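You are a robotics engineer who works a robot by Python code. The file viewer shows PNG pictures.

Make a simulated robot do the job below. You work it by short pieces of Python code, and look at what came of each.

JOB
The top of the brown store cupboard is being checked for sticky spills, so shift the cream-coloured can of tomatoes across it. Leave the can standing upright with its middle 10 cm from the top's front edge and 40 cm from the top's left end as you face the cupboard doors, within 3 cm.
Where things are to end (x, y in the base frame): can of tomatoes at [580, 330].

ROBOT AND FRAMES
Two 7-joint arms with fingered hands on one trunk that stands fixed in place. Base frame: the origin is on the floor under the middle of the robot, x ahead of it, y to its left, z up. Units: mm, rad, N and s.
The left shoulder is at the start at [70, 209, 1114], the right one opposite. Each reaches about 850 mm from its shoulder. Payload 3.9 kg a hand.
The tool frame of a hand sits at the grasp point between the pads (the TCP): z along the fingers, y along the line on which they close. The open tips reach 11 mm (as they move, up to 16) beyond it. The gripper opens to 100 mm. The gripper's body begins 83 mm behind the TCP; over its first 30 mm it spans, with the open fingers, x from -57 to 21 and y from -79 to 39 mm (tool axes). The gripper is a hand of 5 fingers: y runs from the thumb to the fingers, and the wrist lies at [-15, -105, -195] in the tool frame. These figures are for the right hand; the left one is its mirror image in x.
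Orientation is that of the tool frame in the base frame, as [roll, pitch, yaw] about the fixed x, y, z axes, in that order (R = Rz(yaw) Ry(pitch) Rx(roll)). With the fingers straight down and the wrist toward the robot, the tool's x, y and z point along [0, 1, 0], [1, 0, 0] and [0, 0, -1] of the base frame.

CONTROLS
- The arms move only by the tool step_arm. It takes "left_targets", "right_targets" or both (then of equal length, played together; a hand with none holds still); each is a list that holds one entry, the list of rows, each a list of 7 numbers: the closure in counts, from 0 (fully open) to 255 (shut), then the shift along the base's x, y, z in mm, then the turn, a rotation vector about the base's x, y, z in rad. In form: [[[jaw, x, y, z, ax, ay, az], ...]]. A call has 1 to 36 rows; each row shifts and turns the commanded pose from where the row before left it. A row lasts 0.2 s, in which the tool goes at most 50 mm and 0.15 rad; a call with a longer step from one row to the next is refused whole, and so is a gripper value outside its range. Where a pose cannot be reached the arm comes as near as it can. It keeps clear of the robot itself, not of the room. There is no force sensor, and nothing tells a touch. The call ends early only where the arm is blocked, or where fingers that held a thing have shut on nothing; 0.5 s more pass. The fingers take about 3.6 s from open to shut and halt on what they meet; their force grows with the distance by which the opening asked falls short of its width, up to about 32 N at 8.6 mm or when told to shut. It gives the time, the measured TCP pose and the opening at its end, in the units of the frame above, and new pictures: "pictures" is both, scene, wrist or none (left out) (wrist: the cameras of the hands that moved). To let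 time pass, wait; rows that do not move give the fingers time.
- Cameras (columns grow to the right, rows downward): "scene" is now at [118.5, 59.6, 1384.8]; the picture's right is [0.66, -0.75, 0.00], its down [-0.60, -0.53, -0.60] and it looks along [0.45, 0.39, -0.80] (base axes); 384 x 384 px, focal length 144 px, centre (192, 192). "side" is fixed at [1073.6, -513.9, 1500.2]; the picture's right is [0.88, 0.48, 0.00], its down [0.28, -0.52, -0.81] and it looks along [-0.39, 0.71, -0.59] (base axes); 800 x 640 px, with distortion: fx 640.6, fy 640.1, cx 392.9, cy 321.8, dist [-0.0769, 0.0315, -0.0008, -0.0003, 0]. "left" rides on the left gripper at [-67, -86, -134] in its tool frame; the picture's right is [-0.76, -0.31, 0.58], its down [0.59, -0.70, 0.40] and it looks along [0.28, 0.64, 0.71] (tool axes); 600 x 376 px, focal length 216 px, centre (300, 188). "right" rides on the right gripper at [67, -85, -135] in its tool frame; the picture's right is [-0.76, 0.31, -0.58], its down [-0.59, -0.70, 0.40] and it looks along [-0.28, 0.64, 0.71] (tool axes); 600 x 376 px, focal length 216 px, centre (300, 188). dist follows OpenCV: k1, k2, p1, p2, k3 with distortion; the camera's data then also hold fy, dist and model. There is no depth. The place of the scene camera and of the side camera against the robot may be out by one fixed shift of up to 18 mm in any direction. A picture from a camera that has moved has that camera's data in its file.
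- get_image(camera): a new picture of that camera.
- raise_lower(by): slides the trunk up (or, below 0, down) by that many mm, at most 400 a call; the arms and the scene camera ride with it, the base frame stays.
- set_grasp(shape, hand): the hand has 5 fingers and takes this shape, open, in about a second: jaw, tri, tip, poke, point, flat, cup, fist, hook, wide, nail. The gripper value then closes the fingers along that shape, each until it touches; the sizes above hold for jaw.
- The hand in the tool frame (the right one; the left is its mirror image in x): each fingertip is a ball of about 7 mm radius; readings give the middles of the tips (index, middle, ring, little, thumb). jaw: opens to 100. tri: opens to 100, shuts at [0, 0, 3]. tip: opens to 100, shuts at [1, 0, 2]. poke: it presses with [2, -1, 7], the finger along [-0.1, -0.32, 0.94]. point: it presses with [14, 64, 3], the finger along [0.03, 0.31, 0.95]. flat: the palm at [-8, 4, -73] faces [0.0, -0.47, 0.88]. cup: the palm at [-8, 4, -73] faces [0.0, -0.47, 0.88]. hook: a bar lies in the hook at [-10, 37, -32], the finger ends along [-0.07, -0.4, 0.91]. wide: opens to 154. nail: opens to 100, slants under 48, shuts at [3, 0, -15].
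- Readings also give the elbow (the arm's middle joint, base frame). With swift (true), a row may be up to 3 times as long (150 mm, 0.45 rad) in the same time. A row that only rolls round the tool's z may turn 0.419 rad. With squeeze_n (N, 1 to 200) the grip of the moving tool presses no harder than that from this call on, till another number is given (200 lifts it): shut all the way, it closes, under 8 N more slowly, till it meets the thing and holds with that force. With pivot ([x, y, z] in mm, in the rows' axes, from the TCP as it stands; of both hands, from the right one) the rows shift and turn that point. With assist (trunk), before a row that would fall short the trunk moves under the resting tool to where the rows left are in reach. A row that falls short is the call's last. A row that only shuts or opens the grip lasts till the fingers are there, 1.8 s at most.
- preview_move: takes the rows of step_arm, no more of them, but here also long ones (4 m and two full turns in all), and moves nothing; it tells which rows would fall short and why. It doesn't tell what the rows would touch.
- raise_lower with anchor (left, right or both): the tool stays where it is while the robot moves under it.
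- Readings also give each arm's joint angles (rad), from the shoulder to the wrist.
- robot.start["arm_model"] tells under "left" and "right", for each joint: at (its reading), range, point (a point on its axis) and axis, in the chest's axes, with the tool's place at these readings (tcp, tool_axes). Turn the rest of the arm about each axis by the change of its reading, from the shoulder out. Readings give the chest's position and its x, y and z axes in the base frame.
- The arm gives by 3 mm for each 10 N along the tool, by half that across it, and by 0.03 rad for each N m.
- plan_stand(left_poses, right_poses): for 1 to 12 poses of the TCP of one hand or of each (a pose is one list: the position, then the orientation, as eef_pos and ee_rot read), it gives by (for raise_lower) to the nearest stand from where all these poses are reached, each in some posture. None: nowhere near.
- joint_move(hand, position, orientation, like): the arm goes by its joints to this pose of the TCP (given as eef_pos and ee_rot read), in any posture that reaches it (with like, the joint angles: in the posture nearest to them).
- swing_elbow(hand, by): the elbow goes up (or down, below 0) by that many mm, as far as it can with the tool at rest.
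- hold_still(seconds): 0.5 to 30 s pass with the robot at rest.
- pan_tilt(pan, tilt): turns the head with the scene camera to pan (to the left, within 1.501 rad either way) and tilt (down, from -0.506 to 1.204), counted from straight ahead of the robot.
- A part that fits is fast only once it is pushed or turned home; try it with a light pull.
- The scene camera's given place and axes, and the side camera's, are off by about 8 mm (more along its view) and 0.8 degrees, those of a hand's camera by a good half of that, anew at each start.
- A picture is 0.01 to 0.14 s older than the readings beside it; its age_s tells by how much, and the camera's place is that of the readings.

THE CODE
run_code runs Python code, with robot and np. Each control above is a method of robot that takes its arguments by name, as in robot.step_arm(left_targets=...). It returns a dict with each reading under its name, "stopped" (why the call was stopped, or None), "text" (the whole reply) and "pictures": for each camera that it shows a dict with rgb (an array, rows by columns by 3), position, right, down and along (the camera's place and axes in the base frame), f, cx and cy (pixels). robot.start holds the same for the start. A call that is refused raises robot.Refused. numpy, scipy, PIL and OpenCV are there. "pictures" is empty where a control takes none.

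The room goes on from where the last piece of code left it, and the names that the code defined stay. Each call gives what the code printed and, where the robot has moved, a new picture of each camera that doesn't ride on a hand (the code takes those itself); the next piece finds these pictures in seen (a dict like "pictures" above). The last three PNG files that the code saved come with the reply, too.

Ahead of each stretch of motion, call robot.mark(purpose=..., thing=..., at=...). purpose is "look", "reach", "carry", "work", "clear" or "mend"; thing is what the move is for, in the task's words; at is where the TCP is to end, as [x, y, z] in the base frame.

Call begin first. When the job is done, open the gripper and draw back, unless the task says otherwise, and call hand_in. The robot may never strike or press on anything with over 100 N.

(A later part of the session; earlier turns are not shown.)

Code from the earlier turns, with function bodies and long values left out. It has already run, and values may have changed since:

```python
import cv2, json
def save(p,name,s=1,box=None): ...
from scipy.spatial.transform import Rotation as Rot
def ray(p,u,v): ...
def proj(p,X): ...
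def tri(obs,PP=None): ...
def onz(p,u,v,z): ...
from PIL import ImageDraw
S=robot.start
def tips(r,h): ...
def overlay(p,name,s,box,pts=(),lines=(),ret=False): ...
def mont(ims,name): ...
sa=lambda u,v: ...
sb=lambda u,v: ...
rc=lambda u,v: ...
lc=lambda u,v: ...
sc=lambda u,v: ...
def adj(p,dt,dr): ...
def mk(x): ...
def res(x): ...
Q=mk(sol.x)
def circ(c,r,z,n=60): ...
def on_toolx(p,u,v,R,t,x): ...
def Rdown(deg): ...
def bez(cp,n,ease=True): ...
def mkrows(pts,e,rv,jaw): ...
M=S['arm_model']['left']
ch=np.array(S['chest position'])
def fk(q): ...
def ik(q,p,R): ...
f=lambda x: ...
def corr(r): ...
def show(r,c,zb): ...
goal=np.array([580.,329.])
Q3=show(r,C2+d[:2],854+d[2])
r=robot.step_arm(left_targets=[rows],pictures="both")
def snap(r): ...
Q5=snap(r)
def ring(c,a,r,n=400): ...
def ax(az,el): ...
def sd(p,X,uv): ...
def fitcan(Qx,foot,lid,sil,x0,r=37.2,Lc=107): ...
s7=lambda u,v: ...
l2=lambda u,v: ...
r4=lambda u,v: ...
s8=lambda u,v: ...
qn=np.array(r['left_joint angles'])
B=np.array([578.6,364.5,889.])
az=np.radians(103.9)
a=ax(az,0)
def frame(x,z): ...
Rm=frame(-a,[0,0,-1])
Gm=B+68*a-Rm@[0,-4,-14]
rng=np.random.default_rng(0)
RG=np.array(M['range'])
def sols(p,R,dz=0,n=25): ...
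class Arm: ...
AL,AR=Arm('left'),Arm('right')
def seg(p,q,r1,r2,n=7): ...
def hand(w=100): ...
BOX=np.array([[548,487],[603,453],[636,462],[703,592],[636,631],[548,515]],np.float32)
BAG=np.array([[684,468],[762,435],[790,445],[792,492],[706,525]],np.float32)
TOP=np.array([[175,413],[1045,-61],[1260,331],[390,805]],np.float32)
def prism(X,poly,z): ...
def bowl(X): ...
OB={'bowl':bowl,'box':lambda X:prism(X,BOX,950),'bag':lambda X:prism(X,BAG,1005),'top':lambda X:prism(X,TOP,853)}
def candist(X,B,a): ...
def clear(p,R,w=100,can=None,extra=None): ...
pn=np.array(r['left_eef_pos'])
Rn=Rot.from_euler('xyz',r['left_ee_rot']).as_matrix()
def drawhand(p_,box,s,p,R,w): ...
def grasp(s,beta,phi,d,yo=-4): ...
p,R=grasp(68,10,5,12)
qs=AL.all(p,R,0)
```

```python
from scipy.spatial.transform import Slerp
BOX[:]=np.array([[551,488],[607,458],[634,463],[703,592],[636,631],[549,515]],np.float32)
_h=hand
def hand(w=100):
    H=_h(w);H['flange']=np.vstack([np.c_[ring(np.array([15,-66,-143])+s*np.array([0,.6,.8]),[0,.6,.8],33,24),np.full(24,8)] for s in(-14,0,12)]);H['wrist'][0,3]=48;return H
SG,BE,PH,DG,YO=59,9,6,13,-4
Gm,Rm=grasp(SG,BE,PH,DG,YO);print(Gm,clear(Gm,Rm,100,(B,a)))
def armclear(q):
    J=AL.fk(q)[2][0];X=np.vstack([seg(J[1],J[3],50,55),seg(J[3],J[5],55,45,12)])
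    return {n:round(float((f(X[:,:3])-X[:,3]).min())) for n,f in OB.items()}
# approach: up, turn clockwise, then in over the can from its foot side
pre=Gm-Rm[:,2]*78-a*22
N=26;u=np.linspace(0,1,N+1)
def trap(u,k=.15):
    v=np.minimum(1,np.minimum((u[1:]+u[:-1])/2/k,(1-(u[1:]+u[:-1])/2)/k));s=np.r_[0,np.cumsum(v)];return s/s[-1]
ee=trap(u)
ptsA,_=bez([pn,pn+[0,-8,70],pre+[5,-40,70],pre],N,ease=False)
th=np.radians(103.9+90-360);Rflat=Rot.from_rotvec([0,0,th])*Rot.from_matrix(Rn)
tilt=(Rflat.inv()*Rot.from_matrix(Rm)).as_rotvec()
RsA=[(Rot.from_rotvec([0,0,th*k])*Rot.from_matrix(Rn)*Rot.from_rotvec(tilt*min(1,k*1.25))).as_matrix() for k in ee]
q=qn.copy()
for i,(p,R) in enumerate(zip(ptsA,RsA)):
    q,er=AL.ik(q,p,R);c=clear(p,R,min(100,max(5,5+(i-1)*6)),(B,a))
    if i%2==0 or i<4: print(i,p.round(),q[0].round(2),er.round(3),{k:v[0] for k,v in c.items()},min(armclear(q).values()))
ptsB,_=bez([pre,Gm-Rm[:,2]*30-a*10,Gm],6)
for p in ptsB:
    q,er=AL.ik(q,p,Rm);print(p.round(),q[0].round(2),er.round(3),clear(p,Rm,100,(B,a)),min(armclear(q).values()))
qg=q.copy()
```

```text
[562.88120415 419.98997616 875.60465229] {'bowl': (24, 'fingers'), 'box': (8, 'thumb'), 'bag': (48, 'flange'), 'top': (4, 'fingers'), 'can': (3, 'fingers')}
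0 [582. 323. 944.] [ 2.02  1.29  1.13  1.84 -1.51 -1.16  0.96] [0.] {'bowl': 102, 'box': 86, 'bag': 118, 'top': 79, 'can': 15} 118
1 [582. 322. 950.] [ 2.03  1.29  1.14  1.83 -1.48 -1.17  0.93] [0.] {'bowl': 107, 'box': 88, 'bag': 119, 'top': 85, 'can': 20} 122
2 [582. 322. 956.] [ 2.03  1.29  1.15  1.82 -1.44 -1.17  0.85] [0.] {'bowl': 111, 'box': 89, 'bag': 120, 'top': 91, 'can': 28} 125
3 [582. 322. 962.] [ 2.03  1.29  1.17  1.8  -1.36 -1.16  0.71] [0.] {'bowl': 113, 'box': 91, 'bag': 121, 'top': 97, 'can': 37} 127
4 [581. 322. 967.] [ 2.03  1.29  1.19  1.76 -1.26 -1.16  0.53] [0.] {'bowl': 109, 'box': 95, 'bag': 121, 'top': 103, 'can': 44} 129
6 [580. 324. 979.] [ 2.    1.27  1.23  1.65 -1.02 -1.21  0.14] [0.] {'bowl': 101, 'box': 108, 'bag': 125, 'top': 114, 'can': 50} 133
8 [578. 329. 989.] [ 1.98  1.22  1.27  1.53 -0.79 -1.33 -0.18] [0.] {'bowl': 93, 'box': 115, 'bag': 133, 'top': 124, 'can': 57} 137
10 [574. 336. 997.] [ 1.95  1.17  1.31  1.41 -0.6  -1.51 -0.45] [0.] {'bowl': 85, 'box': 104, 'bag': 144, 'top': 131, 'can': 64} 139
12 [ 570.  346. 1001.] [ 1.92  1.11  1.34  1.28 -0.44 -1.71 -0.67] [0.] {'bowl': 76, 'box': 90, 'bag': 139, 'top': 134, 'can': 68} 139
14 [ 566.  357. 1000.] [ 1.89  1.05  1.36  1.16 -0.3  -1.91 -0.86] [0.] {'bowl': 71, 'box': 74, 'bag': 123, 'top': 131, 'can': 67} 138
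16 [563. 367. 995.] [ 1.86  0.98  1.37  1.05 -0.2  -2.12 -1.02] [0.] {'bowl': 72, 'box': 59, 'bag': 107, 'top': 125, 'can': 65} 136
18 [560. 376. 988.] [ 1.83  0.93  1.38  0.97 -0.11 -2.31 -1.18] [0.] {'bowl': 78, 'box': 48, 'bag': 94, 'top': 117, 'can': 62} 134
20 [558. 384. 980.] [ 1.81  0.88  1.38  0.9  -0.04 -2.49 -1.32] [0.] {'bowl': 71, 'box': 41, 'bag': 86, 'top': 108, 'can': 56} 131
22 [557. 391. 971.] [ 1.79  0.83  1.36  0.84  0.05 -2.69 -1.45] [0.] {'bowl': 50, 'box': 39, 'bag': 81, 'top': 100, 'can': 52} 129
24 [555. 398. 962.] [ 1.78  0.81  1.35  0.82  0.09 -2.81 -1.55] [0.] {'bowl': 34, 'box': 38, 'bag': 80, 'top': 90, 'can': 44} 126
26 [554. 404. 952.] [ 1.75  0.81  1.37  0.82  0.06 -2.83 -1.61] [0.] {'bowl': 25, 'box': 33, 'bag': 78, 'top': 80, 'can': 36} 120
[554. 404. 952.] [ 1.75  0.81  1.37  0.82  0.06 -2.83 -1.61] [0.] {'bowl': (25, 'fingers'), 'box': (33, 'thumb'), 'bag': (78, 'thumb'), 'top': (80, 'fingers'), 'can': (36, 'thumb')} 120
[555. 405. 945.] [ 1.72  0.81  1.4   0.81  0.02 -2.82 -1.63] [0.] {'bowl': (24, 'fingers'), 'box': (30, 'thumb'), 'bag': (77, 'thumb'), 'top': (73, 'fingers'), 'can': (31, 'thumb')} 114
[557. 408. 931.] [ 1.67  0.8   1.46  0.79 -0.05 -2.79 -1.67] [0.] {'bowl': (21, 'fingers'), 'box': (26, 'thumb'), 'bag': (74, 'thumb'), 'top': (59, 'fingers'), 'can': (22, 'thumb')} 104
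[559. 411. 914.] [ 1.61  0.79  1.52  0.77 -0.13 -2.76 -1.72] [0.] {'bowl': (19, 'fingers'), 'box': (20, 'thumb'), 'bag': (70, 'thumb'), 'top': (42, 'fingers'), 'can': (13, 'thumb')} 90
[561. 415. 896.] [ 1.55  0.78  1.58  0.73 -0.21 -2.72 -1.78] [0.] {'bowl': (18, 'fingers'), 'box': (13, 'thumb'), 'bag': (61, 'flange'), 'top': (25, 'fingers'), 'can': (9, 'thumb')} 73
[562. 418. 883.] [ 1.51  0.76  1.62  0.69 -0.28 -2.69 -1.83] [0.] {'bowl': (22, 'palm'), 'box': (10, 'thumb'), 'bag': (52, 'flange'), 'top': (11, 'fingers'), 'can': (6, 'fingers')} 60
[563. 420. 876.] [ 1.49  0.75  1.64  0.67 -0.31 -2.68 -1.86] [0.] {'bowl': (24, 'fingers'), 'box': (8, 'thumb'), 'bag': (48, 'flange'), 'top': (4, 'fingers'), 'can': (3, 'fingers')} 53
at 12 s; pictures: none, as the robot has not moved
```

```python
def upright_plan(p0,R0,Bc,ac,psi,N=22,hov=14):
    bt=R0.T@(Bc-p0);at=R0.T@ac;ct=bt+53.5*at
    R1=Rot.align_vectors([[0,0,1]],[ac])[0].as_matrix()@R0
    R1=Rot.from_rotvec([0,0,np.radians(psi)-np.arctan2(R1[1,2],R1[0,2])]).as_matrix()@R1
    c0=p0+R0@ct;c1=np.r_[goal,853+53.5+hov]
    cs,_=bez([c0,c0+[3,-15,35],c1+[0,0,70],c1],N,ease=False)
    k=np.r_[trap(np.linspace(0,1,N-1)),1,1]
    Rs=Slerp([0,1],Rot.from_matrix([R0,R1]))(k).as_matrix()
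    ex=np.c_[np.vstack([ring(bt,at,36.7,24),ring(bt+107*at,at,36.7,24)]),np.zeros(48)]
    return np.array([c-R@ct for c,R in zip(cs,Rs)]),Rs,ex
out=-a*35+[0,0,30]
for psi in(-20,0,20,40):
    ps,Rs,ex=upright_plan(Gm+out,Rm,B+out,a,psi);q=qg.copy();mn={};ers=[];qq=[]
    for p,R in zip(list(ps)+[ps[-1]-[0,0,14]],list(Rs)+[Rs[-1]]):
        q,er=AL.ik(q,p,R);ers.append(er[0]);qq.append(q[0])
        for k,v in clear(p,R,72,None,ex if len(ers)<=len(ps) else None).items(): mn[k]=min(mn.get(k,(999,'')),v)
        for k,v in armclear(q).items(): mn['arm '+k]=min(mn.get('arm '+k,999),v)
    print(psi,round(max(ers),4),np.degrees(Rot.from_matrix(Rs[-1]@Rm.T).magnitude()).round(),q[0].round(2),AL.fk(q)[2][0,[3,5]].round().tolist(),mn)
    print('   ',np.min(qq,0).round(2),np.max(qq,0).round(2),np.abs(np.diff(qq,axis=0)).max().round(2))
```

```text
-20 0.3913 135.0 [ 2.21  0.63  0.02  2.07 -2.83 -1.64 -1.51] [[274.0, 381.0, 1228.0], [374.0, 296.0, 916.0]] {'bowl': (45, 'CAN'), 'box': (18, 'CAN'), 'bag': (59, 'cam'), 'top': (8, 'fingers'), 'arm bowl': 31, 'arm box': 127, 'arm bag': 87, 'arm top': 18}
    [ 1.05  0.63 -0.01  0.73 -2.83 -2.73 -2.54] [ 2.31  1.42  1.94  2.18 -0.17 -1.36 -1.51] 0.88
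0 0.0005 123.0 [ 1.17  1.16  1.41  2.03 -2.83 -1.91 -2.2 ] [[198.0, 463.0, 1055.0], [397.0, 228.0, 916.0]] {'bowl': (45, 'CAN'), 'box': (18, 'CAN'), 'bag': (59, 'cam'), 'top': (8, 'fingers'), 'arm bowl': 25, 'arm box': 127, 'arm bag': 87, 'arm top': 39}
    [ 1.17  0.73  1.41  0.73 -2.83 -2.73 -2.26] [ 1.58  1.2   1.8   2.1  -0.17 -1.91 -1.7 ] 0.2
20 0.0001 112.0 [ 1.32  0.91  1.29  1.86 -2.15 -2.55 -1.7 ] [[261.0, 420.0, 1057.0], [443.0, 172.0, 916.0]] {'bowl': (45, 'CAN'), 'box': (18, 'CAN'), 'bag': (59, 'cam'), 'top': (8, 'fingers'), 'arm bowl': 27, 'arm box': 127, 'arm bag': 87, 'arm top': 59}
    [ 1.32  0.73  1.29  0.73 -2.15 -2.76 -1.74] [ 1.59  0.94  1.63  1.91 -0.17 -2.55 -1.55] 0.17
40 0.0001 102.0 [ 1.71  0.51  0.8   1.58 -1.14 -2.82 -1.07] [[332.0, 332.0, 1129.0], [505.0, 134.0, 916.0]] {'bowl': (45, 'CAN'), 'box': (18, 'CAN'), 'bag': (59, 'cam'), 'top': (8, 'fingers'), 'arm bowl': 86, 'arm box': 127, 'arm bag': 87, 'arm top': 62}
    [ 1.57  0.51  0.78  0.73 -1.14 -2.83 -1.71] [ 1.8   0.79  1.57  1.63 -0.17 -2.7  -1.07] 0.09
at 12 s; pictures: none, as the robot has not moved
```

```python
def rows_from(ps,Rs,jaw):
    out=[]
    for i in range(1,len(ps)):
        out.append([float(jaw),*map(float,ps[i]-ps[i-1]),*map(float,Rot.from_matrix(Rs[i]@Rs[i-1].T).as_rotvec())])
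    A_=np.array(out);print('max step',np.linalg.norm(A_[:,1:4],axis=1).max().round(1),np.linalg.norm(A_[:,4:],axis=1).max().round(3),len(out))
    return out
N=24;ee=trap(np.linspace(0,1,N+1),.12)
ptsA,_=bez([pn,pn+[0,-5,60],pre+[5,-35,50],pre],N,ease=False)
RsA=[(Rot.from_rotvec([0,0,th*k])*Rot.from_matrix(Rn)*Rot.from_rotvec(tilt*min(1,k*1.25))).as_matrix() for k in ee]
print([min(v[0] for v in clear(p,R,min(100,max(5,5+(i-1)*6)),(B,a)).values()) for i,(p,R) in enumerate(zip(ptsA,RsA))])
rowsA=rows_from(ptsA,RsA,0)
for psi in(15,25,35):
    ps,Rs,ex=upright_plan(Gm+out,Rm,B+out,a,psi)
    idx=[0,4,8,11,14,17,22]
    tail=rows_from([pre,Gm]+[ps[i] for i in idx]+[ps[-1]-[0,0,14]],[Rm,Rm]+[Rs[i] for i in idx]+[Rs[-1]],0)
    print(psi,robot.preview_move(left_targets=[rowsA+tail])['text'])
```

```text
[15, 20, 28, 37, 42, 43, 46, 48, 51, 54, 56, 56, 56, 56, 55, 53, 46, 41, 38, 36, 35, 36, 35, 29, 25]
max step 5.5 0.138 24
max step 78.8 0.47 9
15 every row is in reach
left fingertips at the last pose, as now bent (base frame): [[592.0, 350.0, 916.0], [593.0, 344.0, 899.0], [588.0, 345.0, 883.0], [574.0, 344.0, 869.0], [597.0, 329.0, 910.0]]
max step 78.8 0.448 9
25 every row is in reach
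left fingertips at the last pose, as now bent (base frame): [[589.0, 351.0, 916.0], [590.0, 346.0, 899.0], [585.0, 347.0, 883.0], [572.0, 343.0, 869.0], [597.0, 332.0, 910.0]]
max step 78.8 0.429 9
35 every row is in reach
left fingertips at the last pose, as now bent (base frame): [[585.0, 353.0, 916.0], [587.0, 347.0, 899.0], [582.0, 347.0, 883.0], [569.0, 341.0, 869.0], [596.0, 335.0, 910.0]]
at 12 s; pictures: scene, side
```

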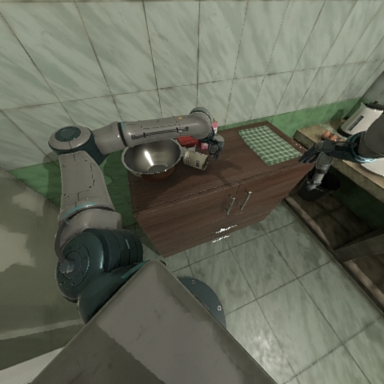

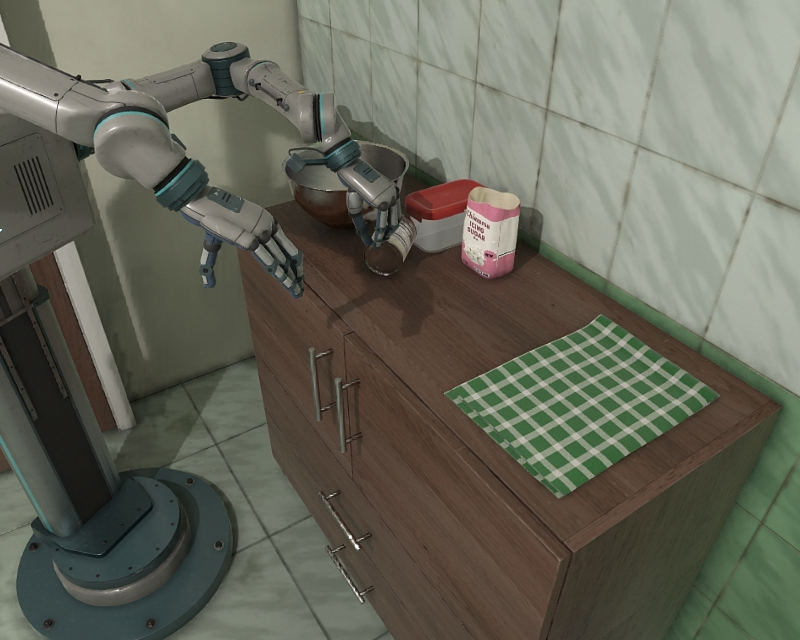

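```python
robot.mark(purpose="mend",thing="can of tomatoes",at=Gm.round(1).tolist())
r=robot.step_arm(left_targets=[rowsA],squeeze_n=200);print(r['text'])
def pose(r): return np.array(r['left_eef_pos']),Rot.from_euler('xyz',r['left_ee_rot']).as_matrix()
p,R=pose(r);print(p-pre,Rot.from_matrix(R@Rm.T).as_rotvec())
Q6=snap(r);ln=[ring(B,a,36.7),ring(B+107*a,a,36.7)]
tg=np.array(S['left_fingertips'])@Rm.T+Gm
overlay(Q6['left'],'a.png',2.5,(100,0,600,376),tg,lines=ln)
overlay(Q6['side'],'b.png',5,(310,120,530,310),tg,lines=ln)
mont([overlay(Q6['scene'],'',8,(150,110,240,190),lines=ln,ret=True),overlay(Q6['right'],'',4,(0,0,200,160),lines=ln,ret=True)],'c.png')
```

```text
time_s: 17.0
left_eef_pos: [556.5, 403.0, 952.2]
left_ee_rot: [-2.986, -0.104, -1.351]
left_width: 100.1
left_shape: jaw
left_fingertips: [[-6.4, 56.3, 0.3], [10.3, 57.6, 3.9], [26.5, 58.4, 0.4], [43.3, 54.8, -21.9], [0.1, -58.3, 3.6]]
left_joint angles: [1.861, 0.77, 1.101, 0.803, 0.061, -2.641, -1.833]
left_elbow: [288.4, 390.4, 1165.7]
right_eef_pos: [599.8, 0.2, 1052.4]
right_ee_rot: [3.141, 0.0, 2.043]
right_width: 100.3
right_shape: jaw
right_fingertips: [[5.8, 54.9, 0.0], [-11.1, 56.7, 4.2], [-27.9, 57.4, -0.3], [-42.5, 53.9, -21.0], [0.4, -57.6, 2.7]]
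right_joint angles: [2.702, -0.056, 0.363, 1.574, 0.12, -0.574, 0.01]
right_elbow: [218.5, -182.1, 1360.1]
left joints allow a turn about the tool's z of: [1.571, -5.585]
trunk travel left (down, up): [-756.0, 84.0]
chest position: [0.8, -0.6, 1113.2]
chest axes: [[1.0, 0.0, -0.0002], [0.0, 1.0, 0.0], [0.0002, 0.0, 1.0]]
head pan, tilt: [0.717, 0.93]
[ 2.07209927 -0.63350061 -0.02231137] [-0.00107417  0.00214084 -0.00660603]
taken
at 17 s; pictures: scene, side, a.png, b.png, c.png
```

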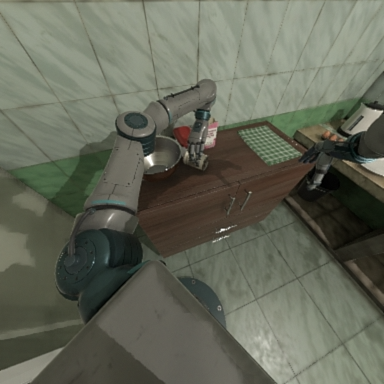

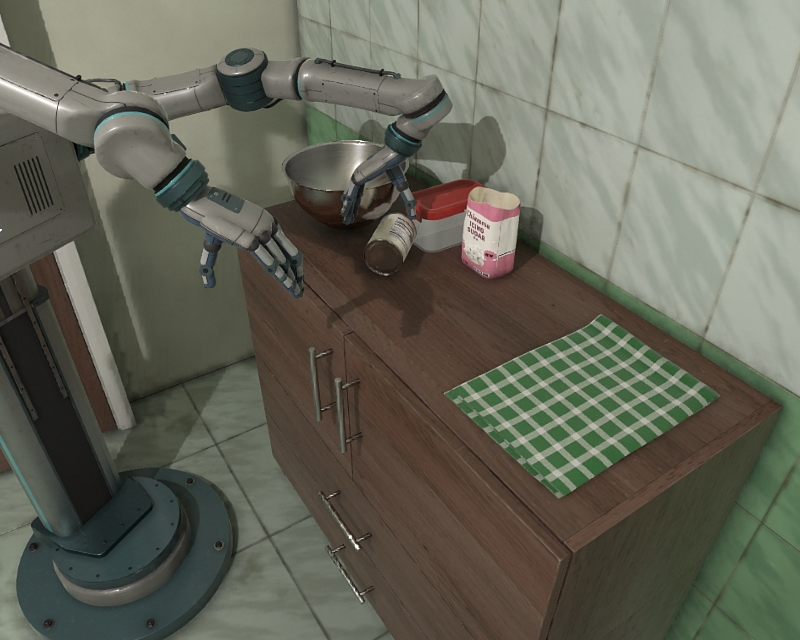

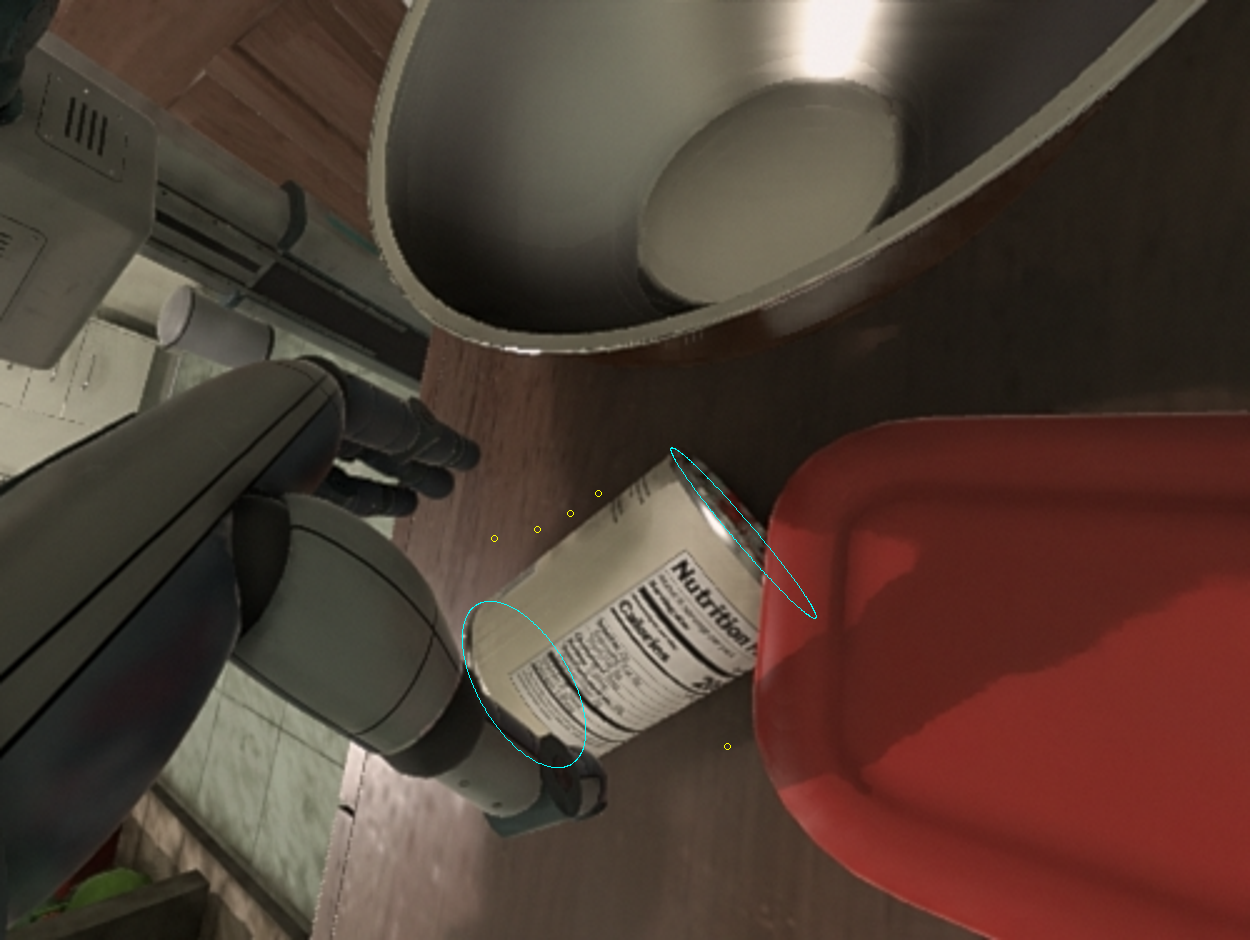

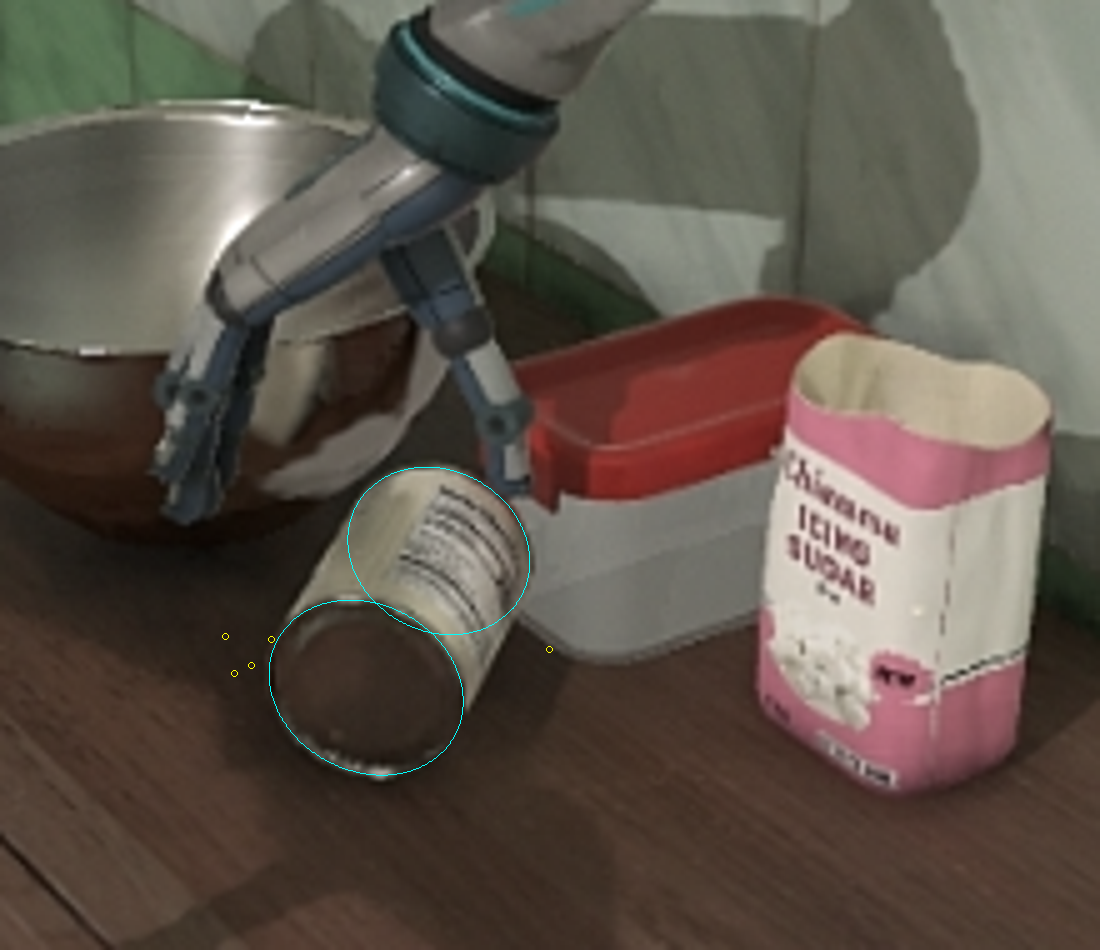

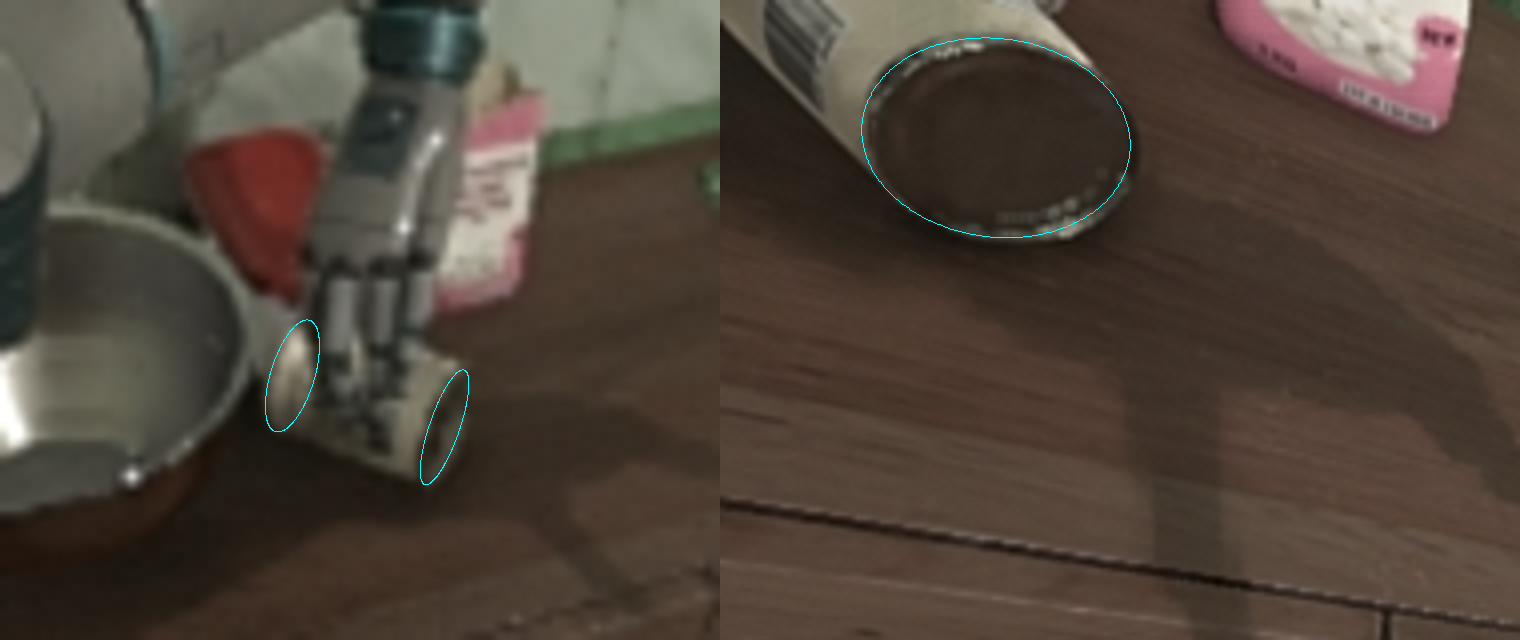

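```python
p,R=pose(r);G2=Gm+[1.5,0,-.5]
ptsB,_=bez([p,G2-Rm[:,2]*30-a*10,G2],7)
rowsB=rows_from(ptsB,Slerp([0,1],Rot.from_matrix([R,Rm]))(np.linspace(0,1,8)).as_matrix(),0)+[[255,0,0,0,0,0,0]]*3
robot.mark(purpose="mend",thing="can of tomatoes",at=G2.round(1).tolist())
r=robot.step_arm(left_targets=[rowsB])
def rep(r): print({k:r[k] for k in('stopped','time_s','left_eef_pos','left_ee_rot','left_width','left_fingertips','left_joint angles','left_elbow')})
rep(r);p,R=pose(r);print(p-G2,Rot.from_matrix(R@Rm.T).as_rotvec())
Q7=snap(r);r7=r
overlay(Q7['left'],'a.png',2.5,(100,0,600,376),tips(r,'left'),lines=ln)
overlay(Q7['side'],'b.png',5,(310,120,530,310),tips(r,'left'),lines=ln)
mont([overlay(Q7['scene'],'',8,(150,110,240,190),lines=ln,ret=True),overlay(Q7['right'],'',4,(0,0,200,160),lines=ln,ret=True)],'c.png')
```

```text
max step 15.8 0.001 7
{'stopped': None, 'time_s': 21.3, 'left_eef_pos': [562.6, 421.3, 876.2], 'left_ee_rot': [-2.98, -0.103, -1.342], 'left_width': 56.3, 'left_fingertips': [[-5.7, 35.1, 3.3], [11.8, 32.9, 4.1], [26.8, 34.8, 1.4], [42.4, 35.4, -13.3], [-0.9, -46.3, 3.7]], 'left_joint angles': [1.698, 0.724, 1.093, 0.672, -0.138, -2.398, -2.124], 'left_elbow': [303.2, 381.9, 1127.6]}
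[-1.78120415  1.31002384  1.09534771] [ 0.00123634 -0.0034527   0.0030133 ]
taken
at 21 s; pictures: scene, side, a.png, b.png, c.png
```

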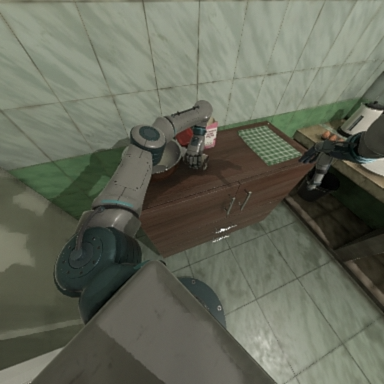

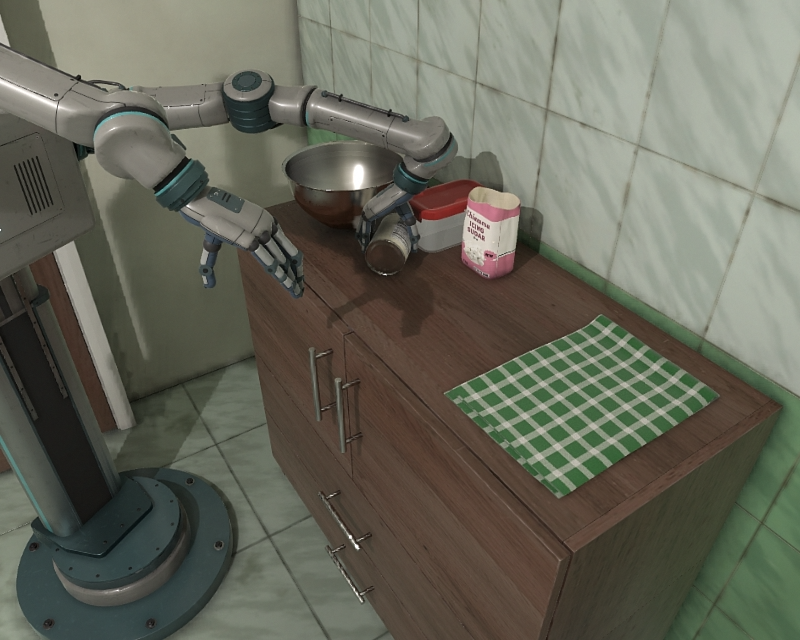

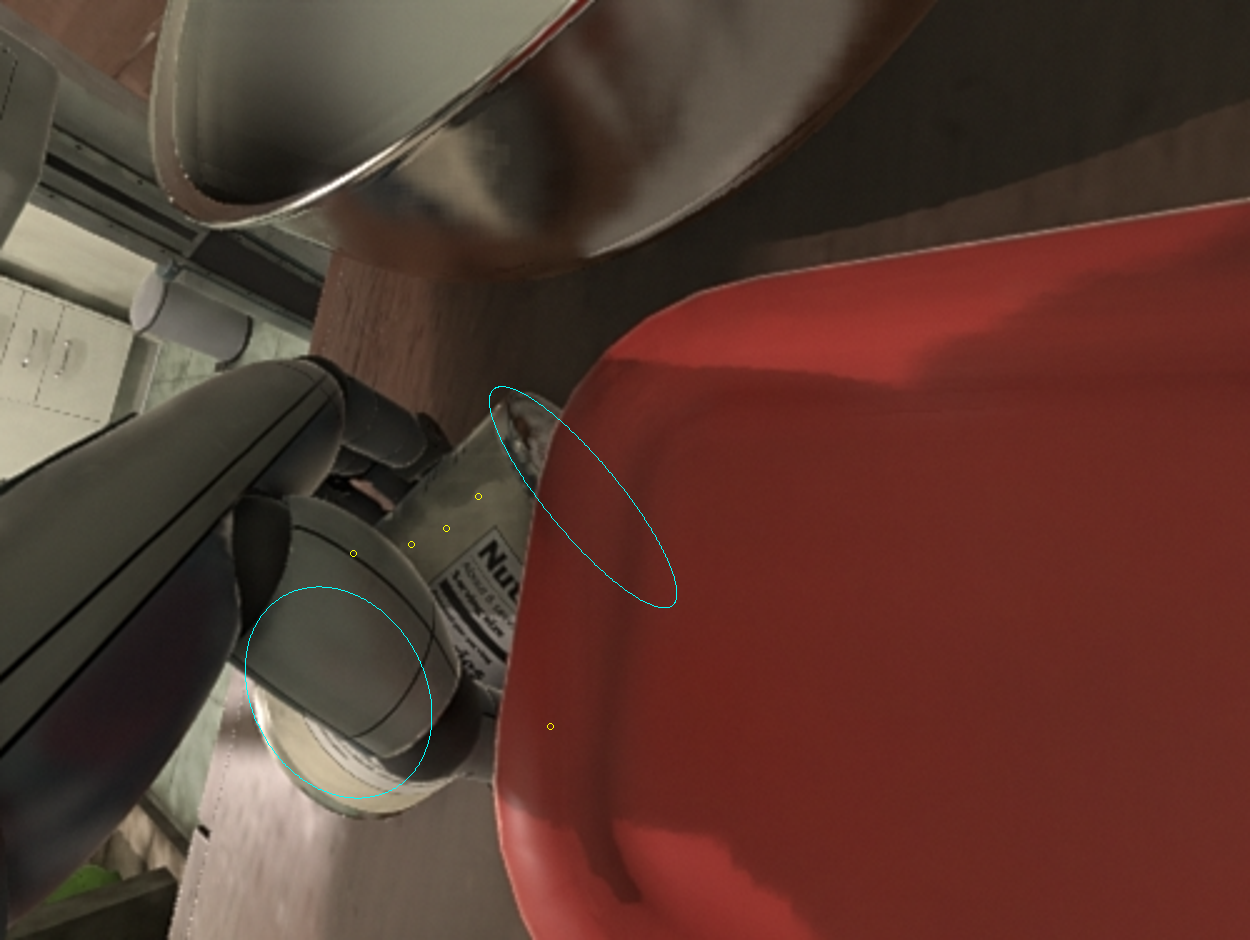

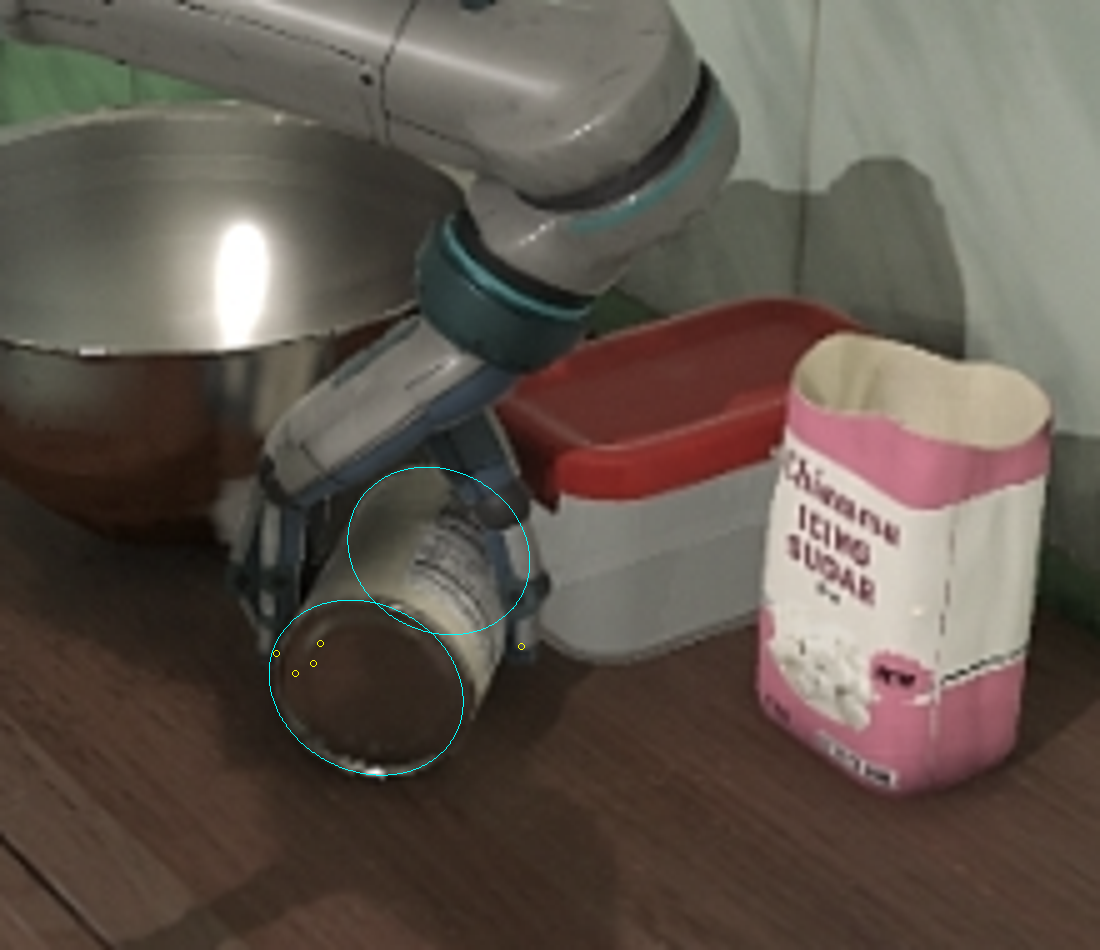

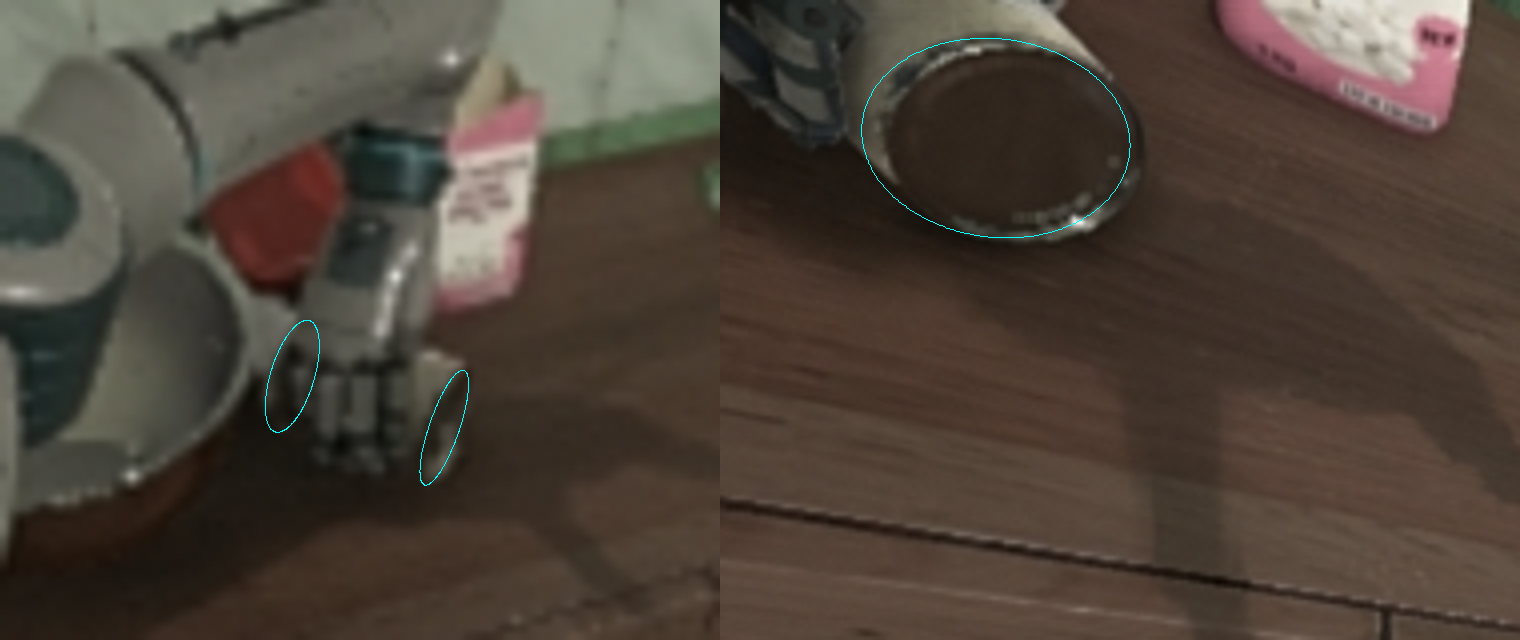

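```python
p,R=pose(r)
pts,e=bez([p,p-a*22+[0,0,4],p-a*38+[0,0,24]],6)
robot.mark(purpose="mend",thing="can of tomatoes",at=[590,338,911])
r=robot.step_arm(left_targets=[mkrows(pts,e,[0,0,0],255)]);rep(r)
p2,R2=pose(r);Bc=B+[3,0,0]+p2-p
Q8=snap(r);r8=r;ln=[ring(Bc,a,36.7),ring(Bc+107*a,a,36.7)]
overlay(Q8['left'],'a.png',5,(170,130,410,350),lines=ln)
overlay(Q8['side'],'b.png',9,(350,180,450,290),lines=ln)
mont([overlay(Q8['scene'],'',8,(150,110,240,190),lines=ln,ret=True),overlay(Q8['right'],'',4,(0,0,200,160),lines=ln,ret=True)],'c.png')
```

```text
{'stopped': None, 'time_s': 22.8, 'left_eef_pos': [573.0, 384.5, 899.5], 'left_ee_rot': [-2.981, -0.1, -1.338], 'left_width': 55.1, 'left_fingertips': [[-5.7, 35.5, 3.8], [10.8, 33.6, 4.3], [27.3, 34.6, 1.2], [43.5, 34.4, -13.1], [-0.7, -44.7, 3.7]], 'left_joint angles': [1.758, 0.686, 1.068, 0.726, -0.066, -2.423, -2.014], 'left_elbow': [308.4, 371.0, 1146.3]}
taken
at 23 s; pictures: scene, side, a.png, b.png, c.png
```

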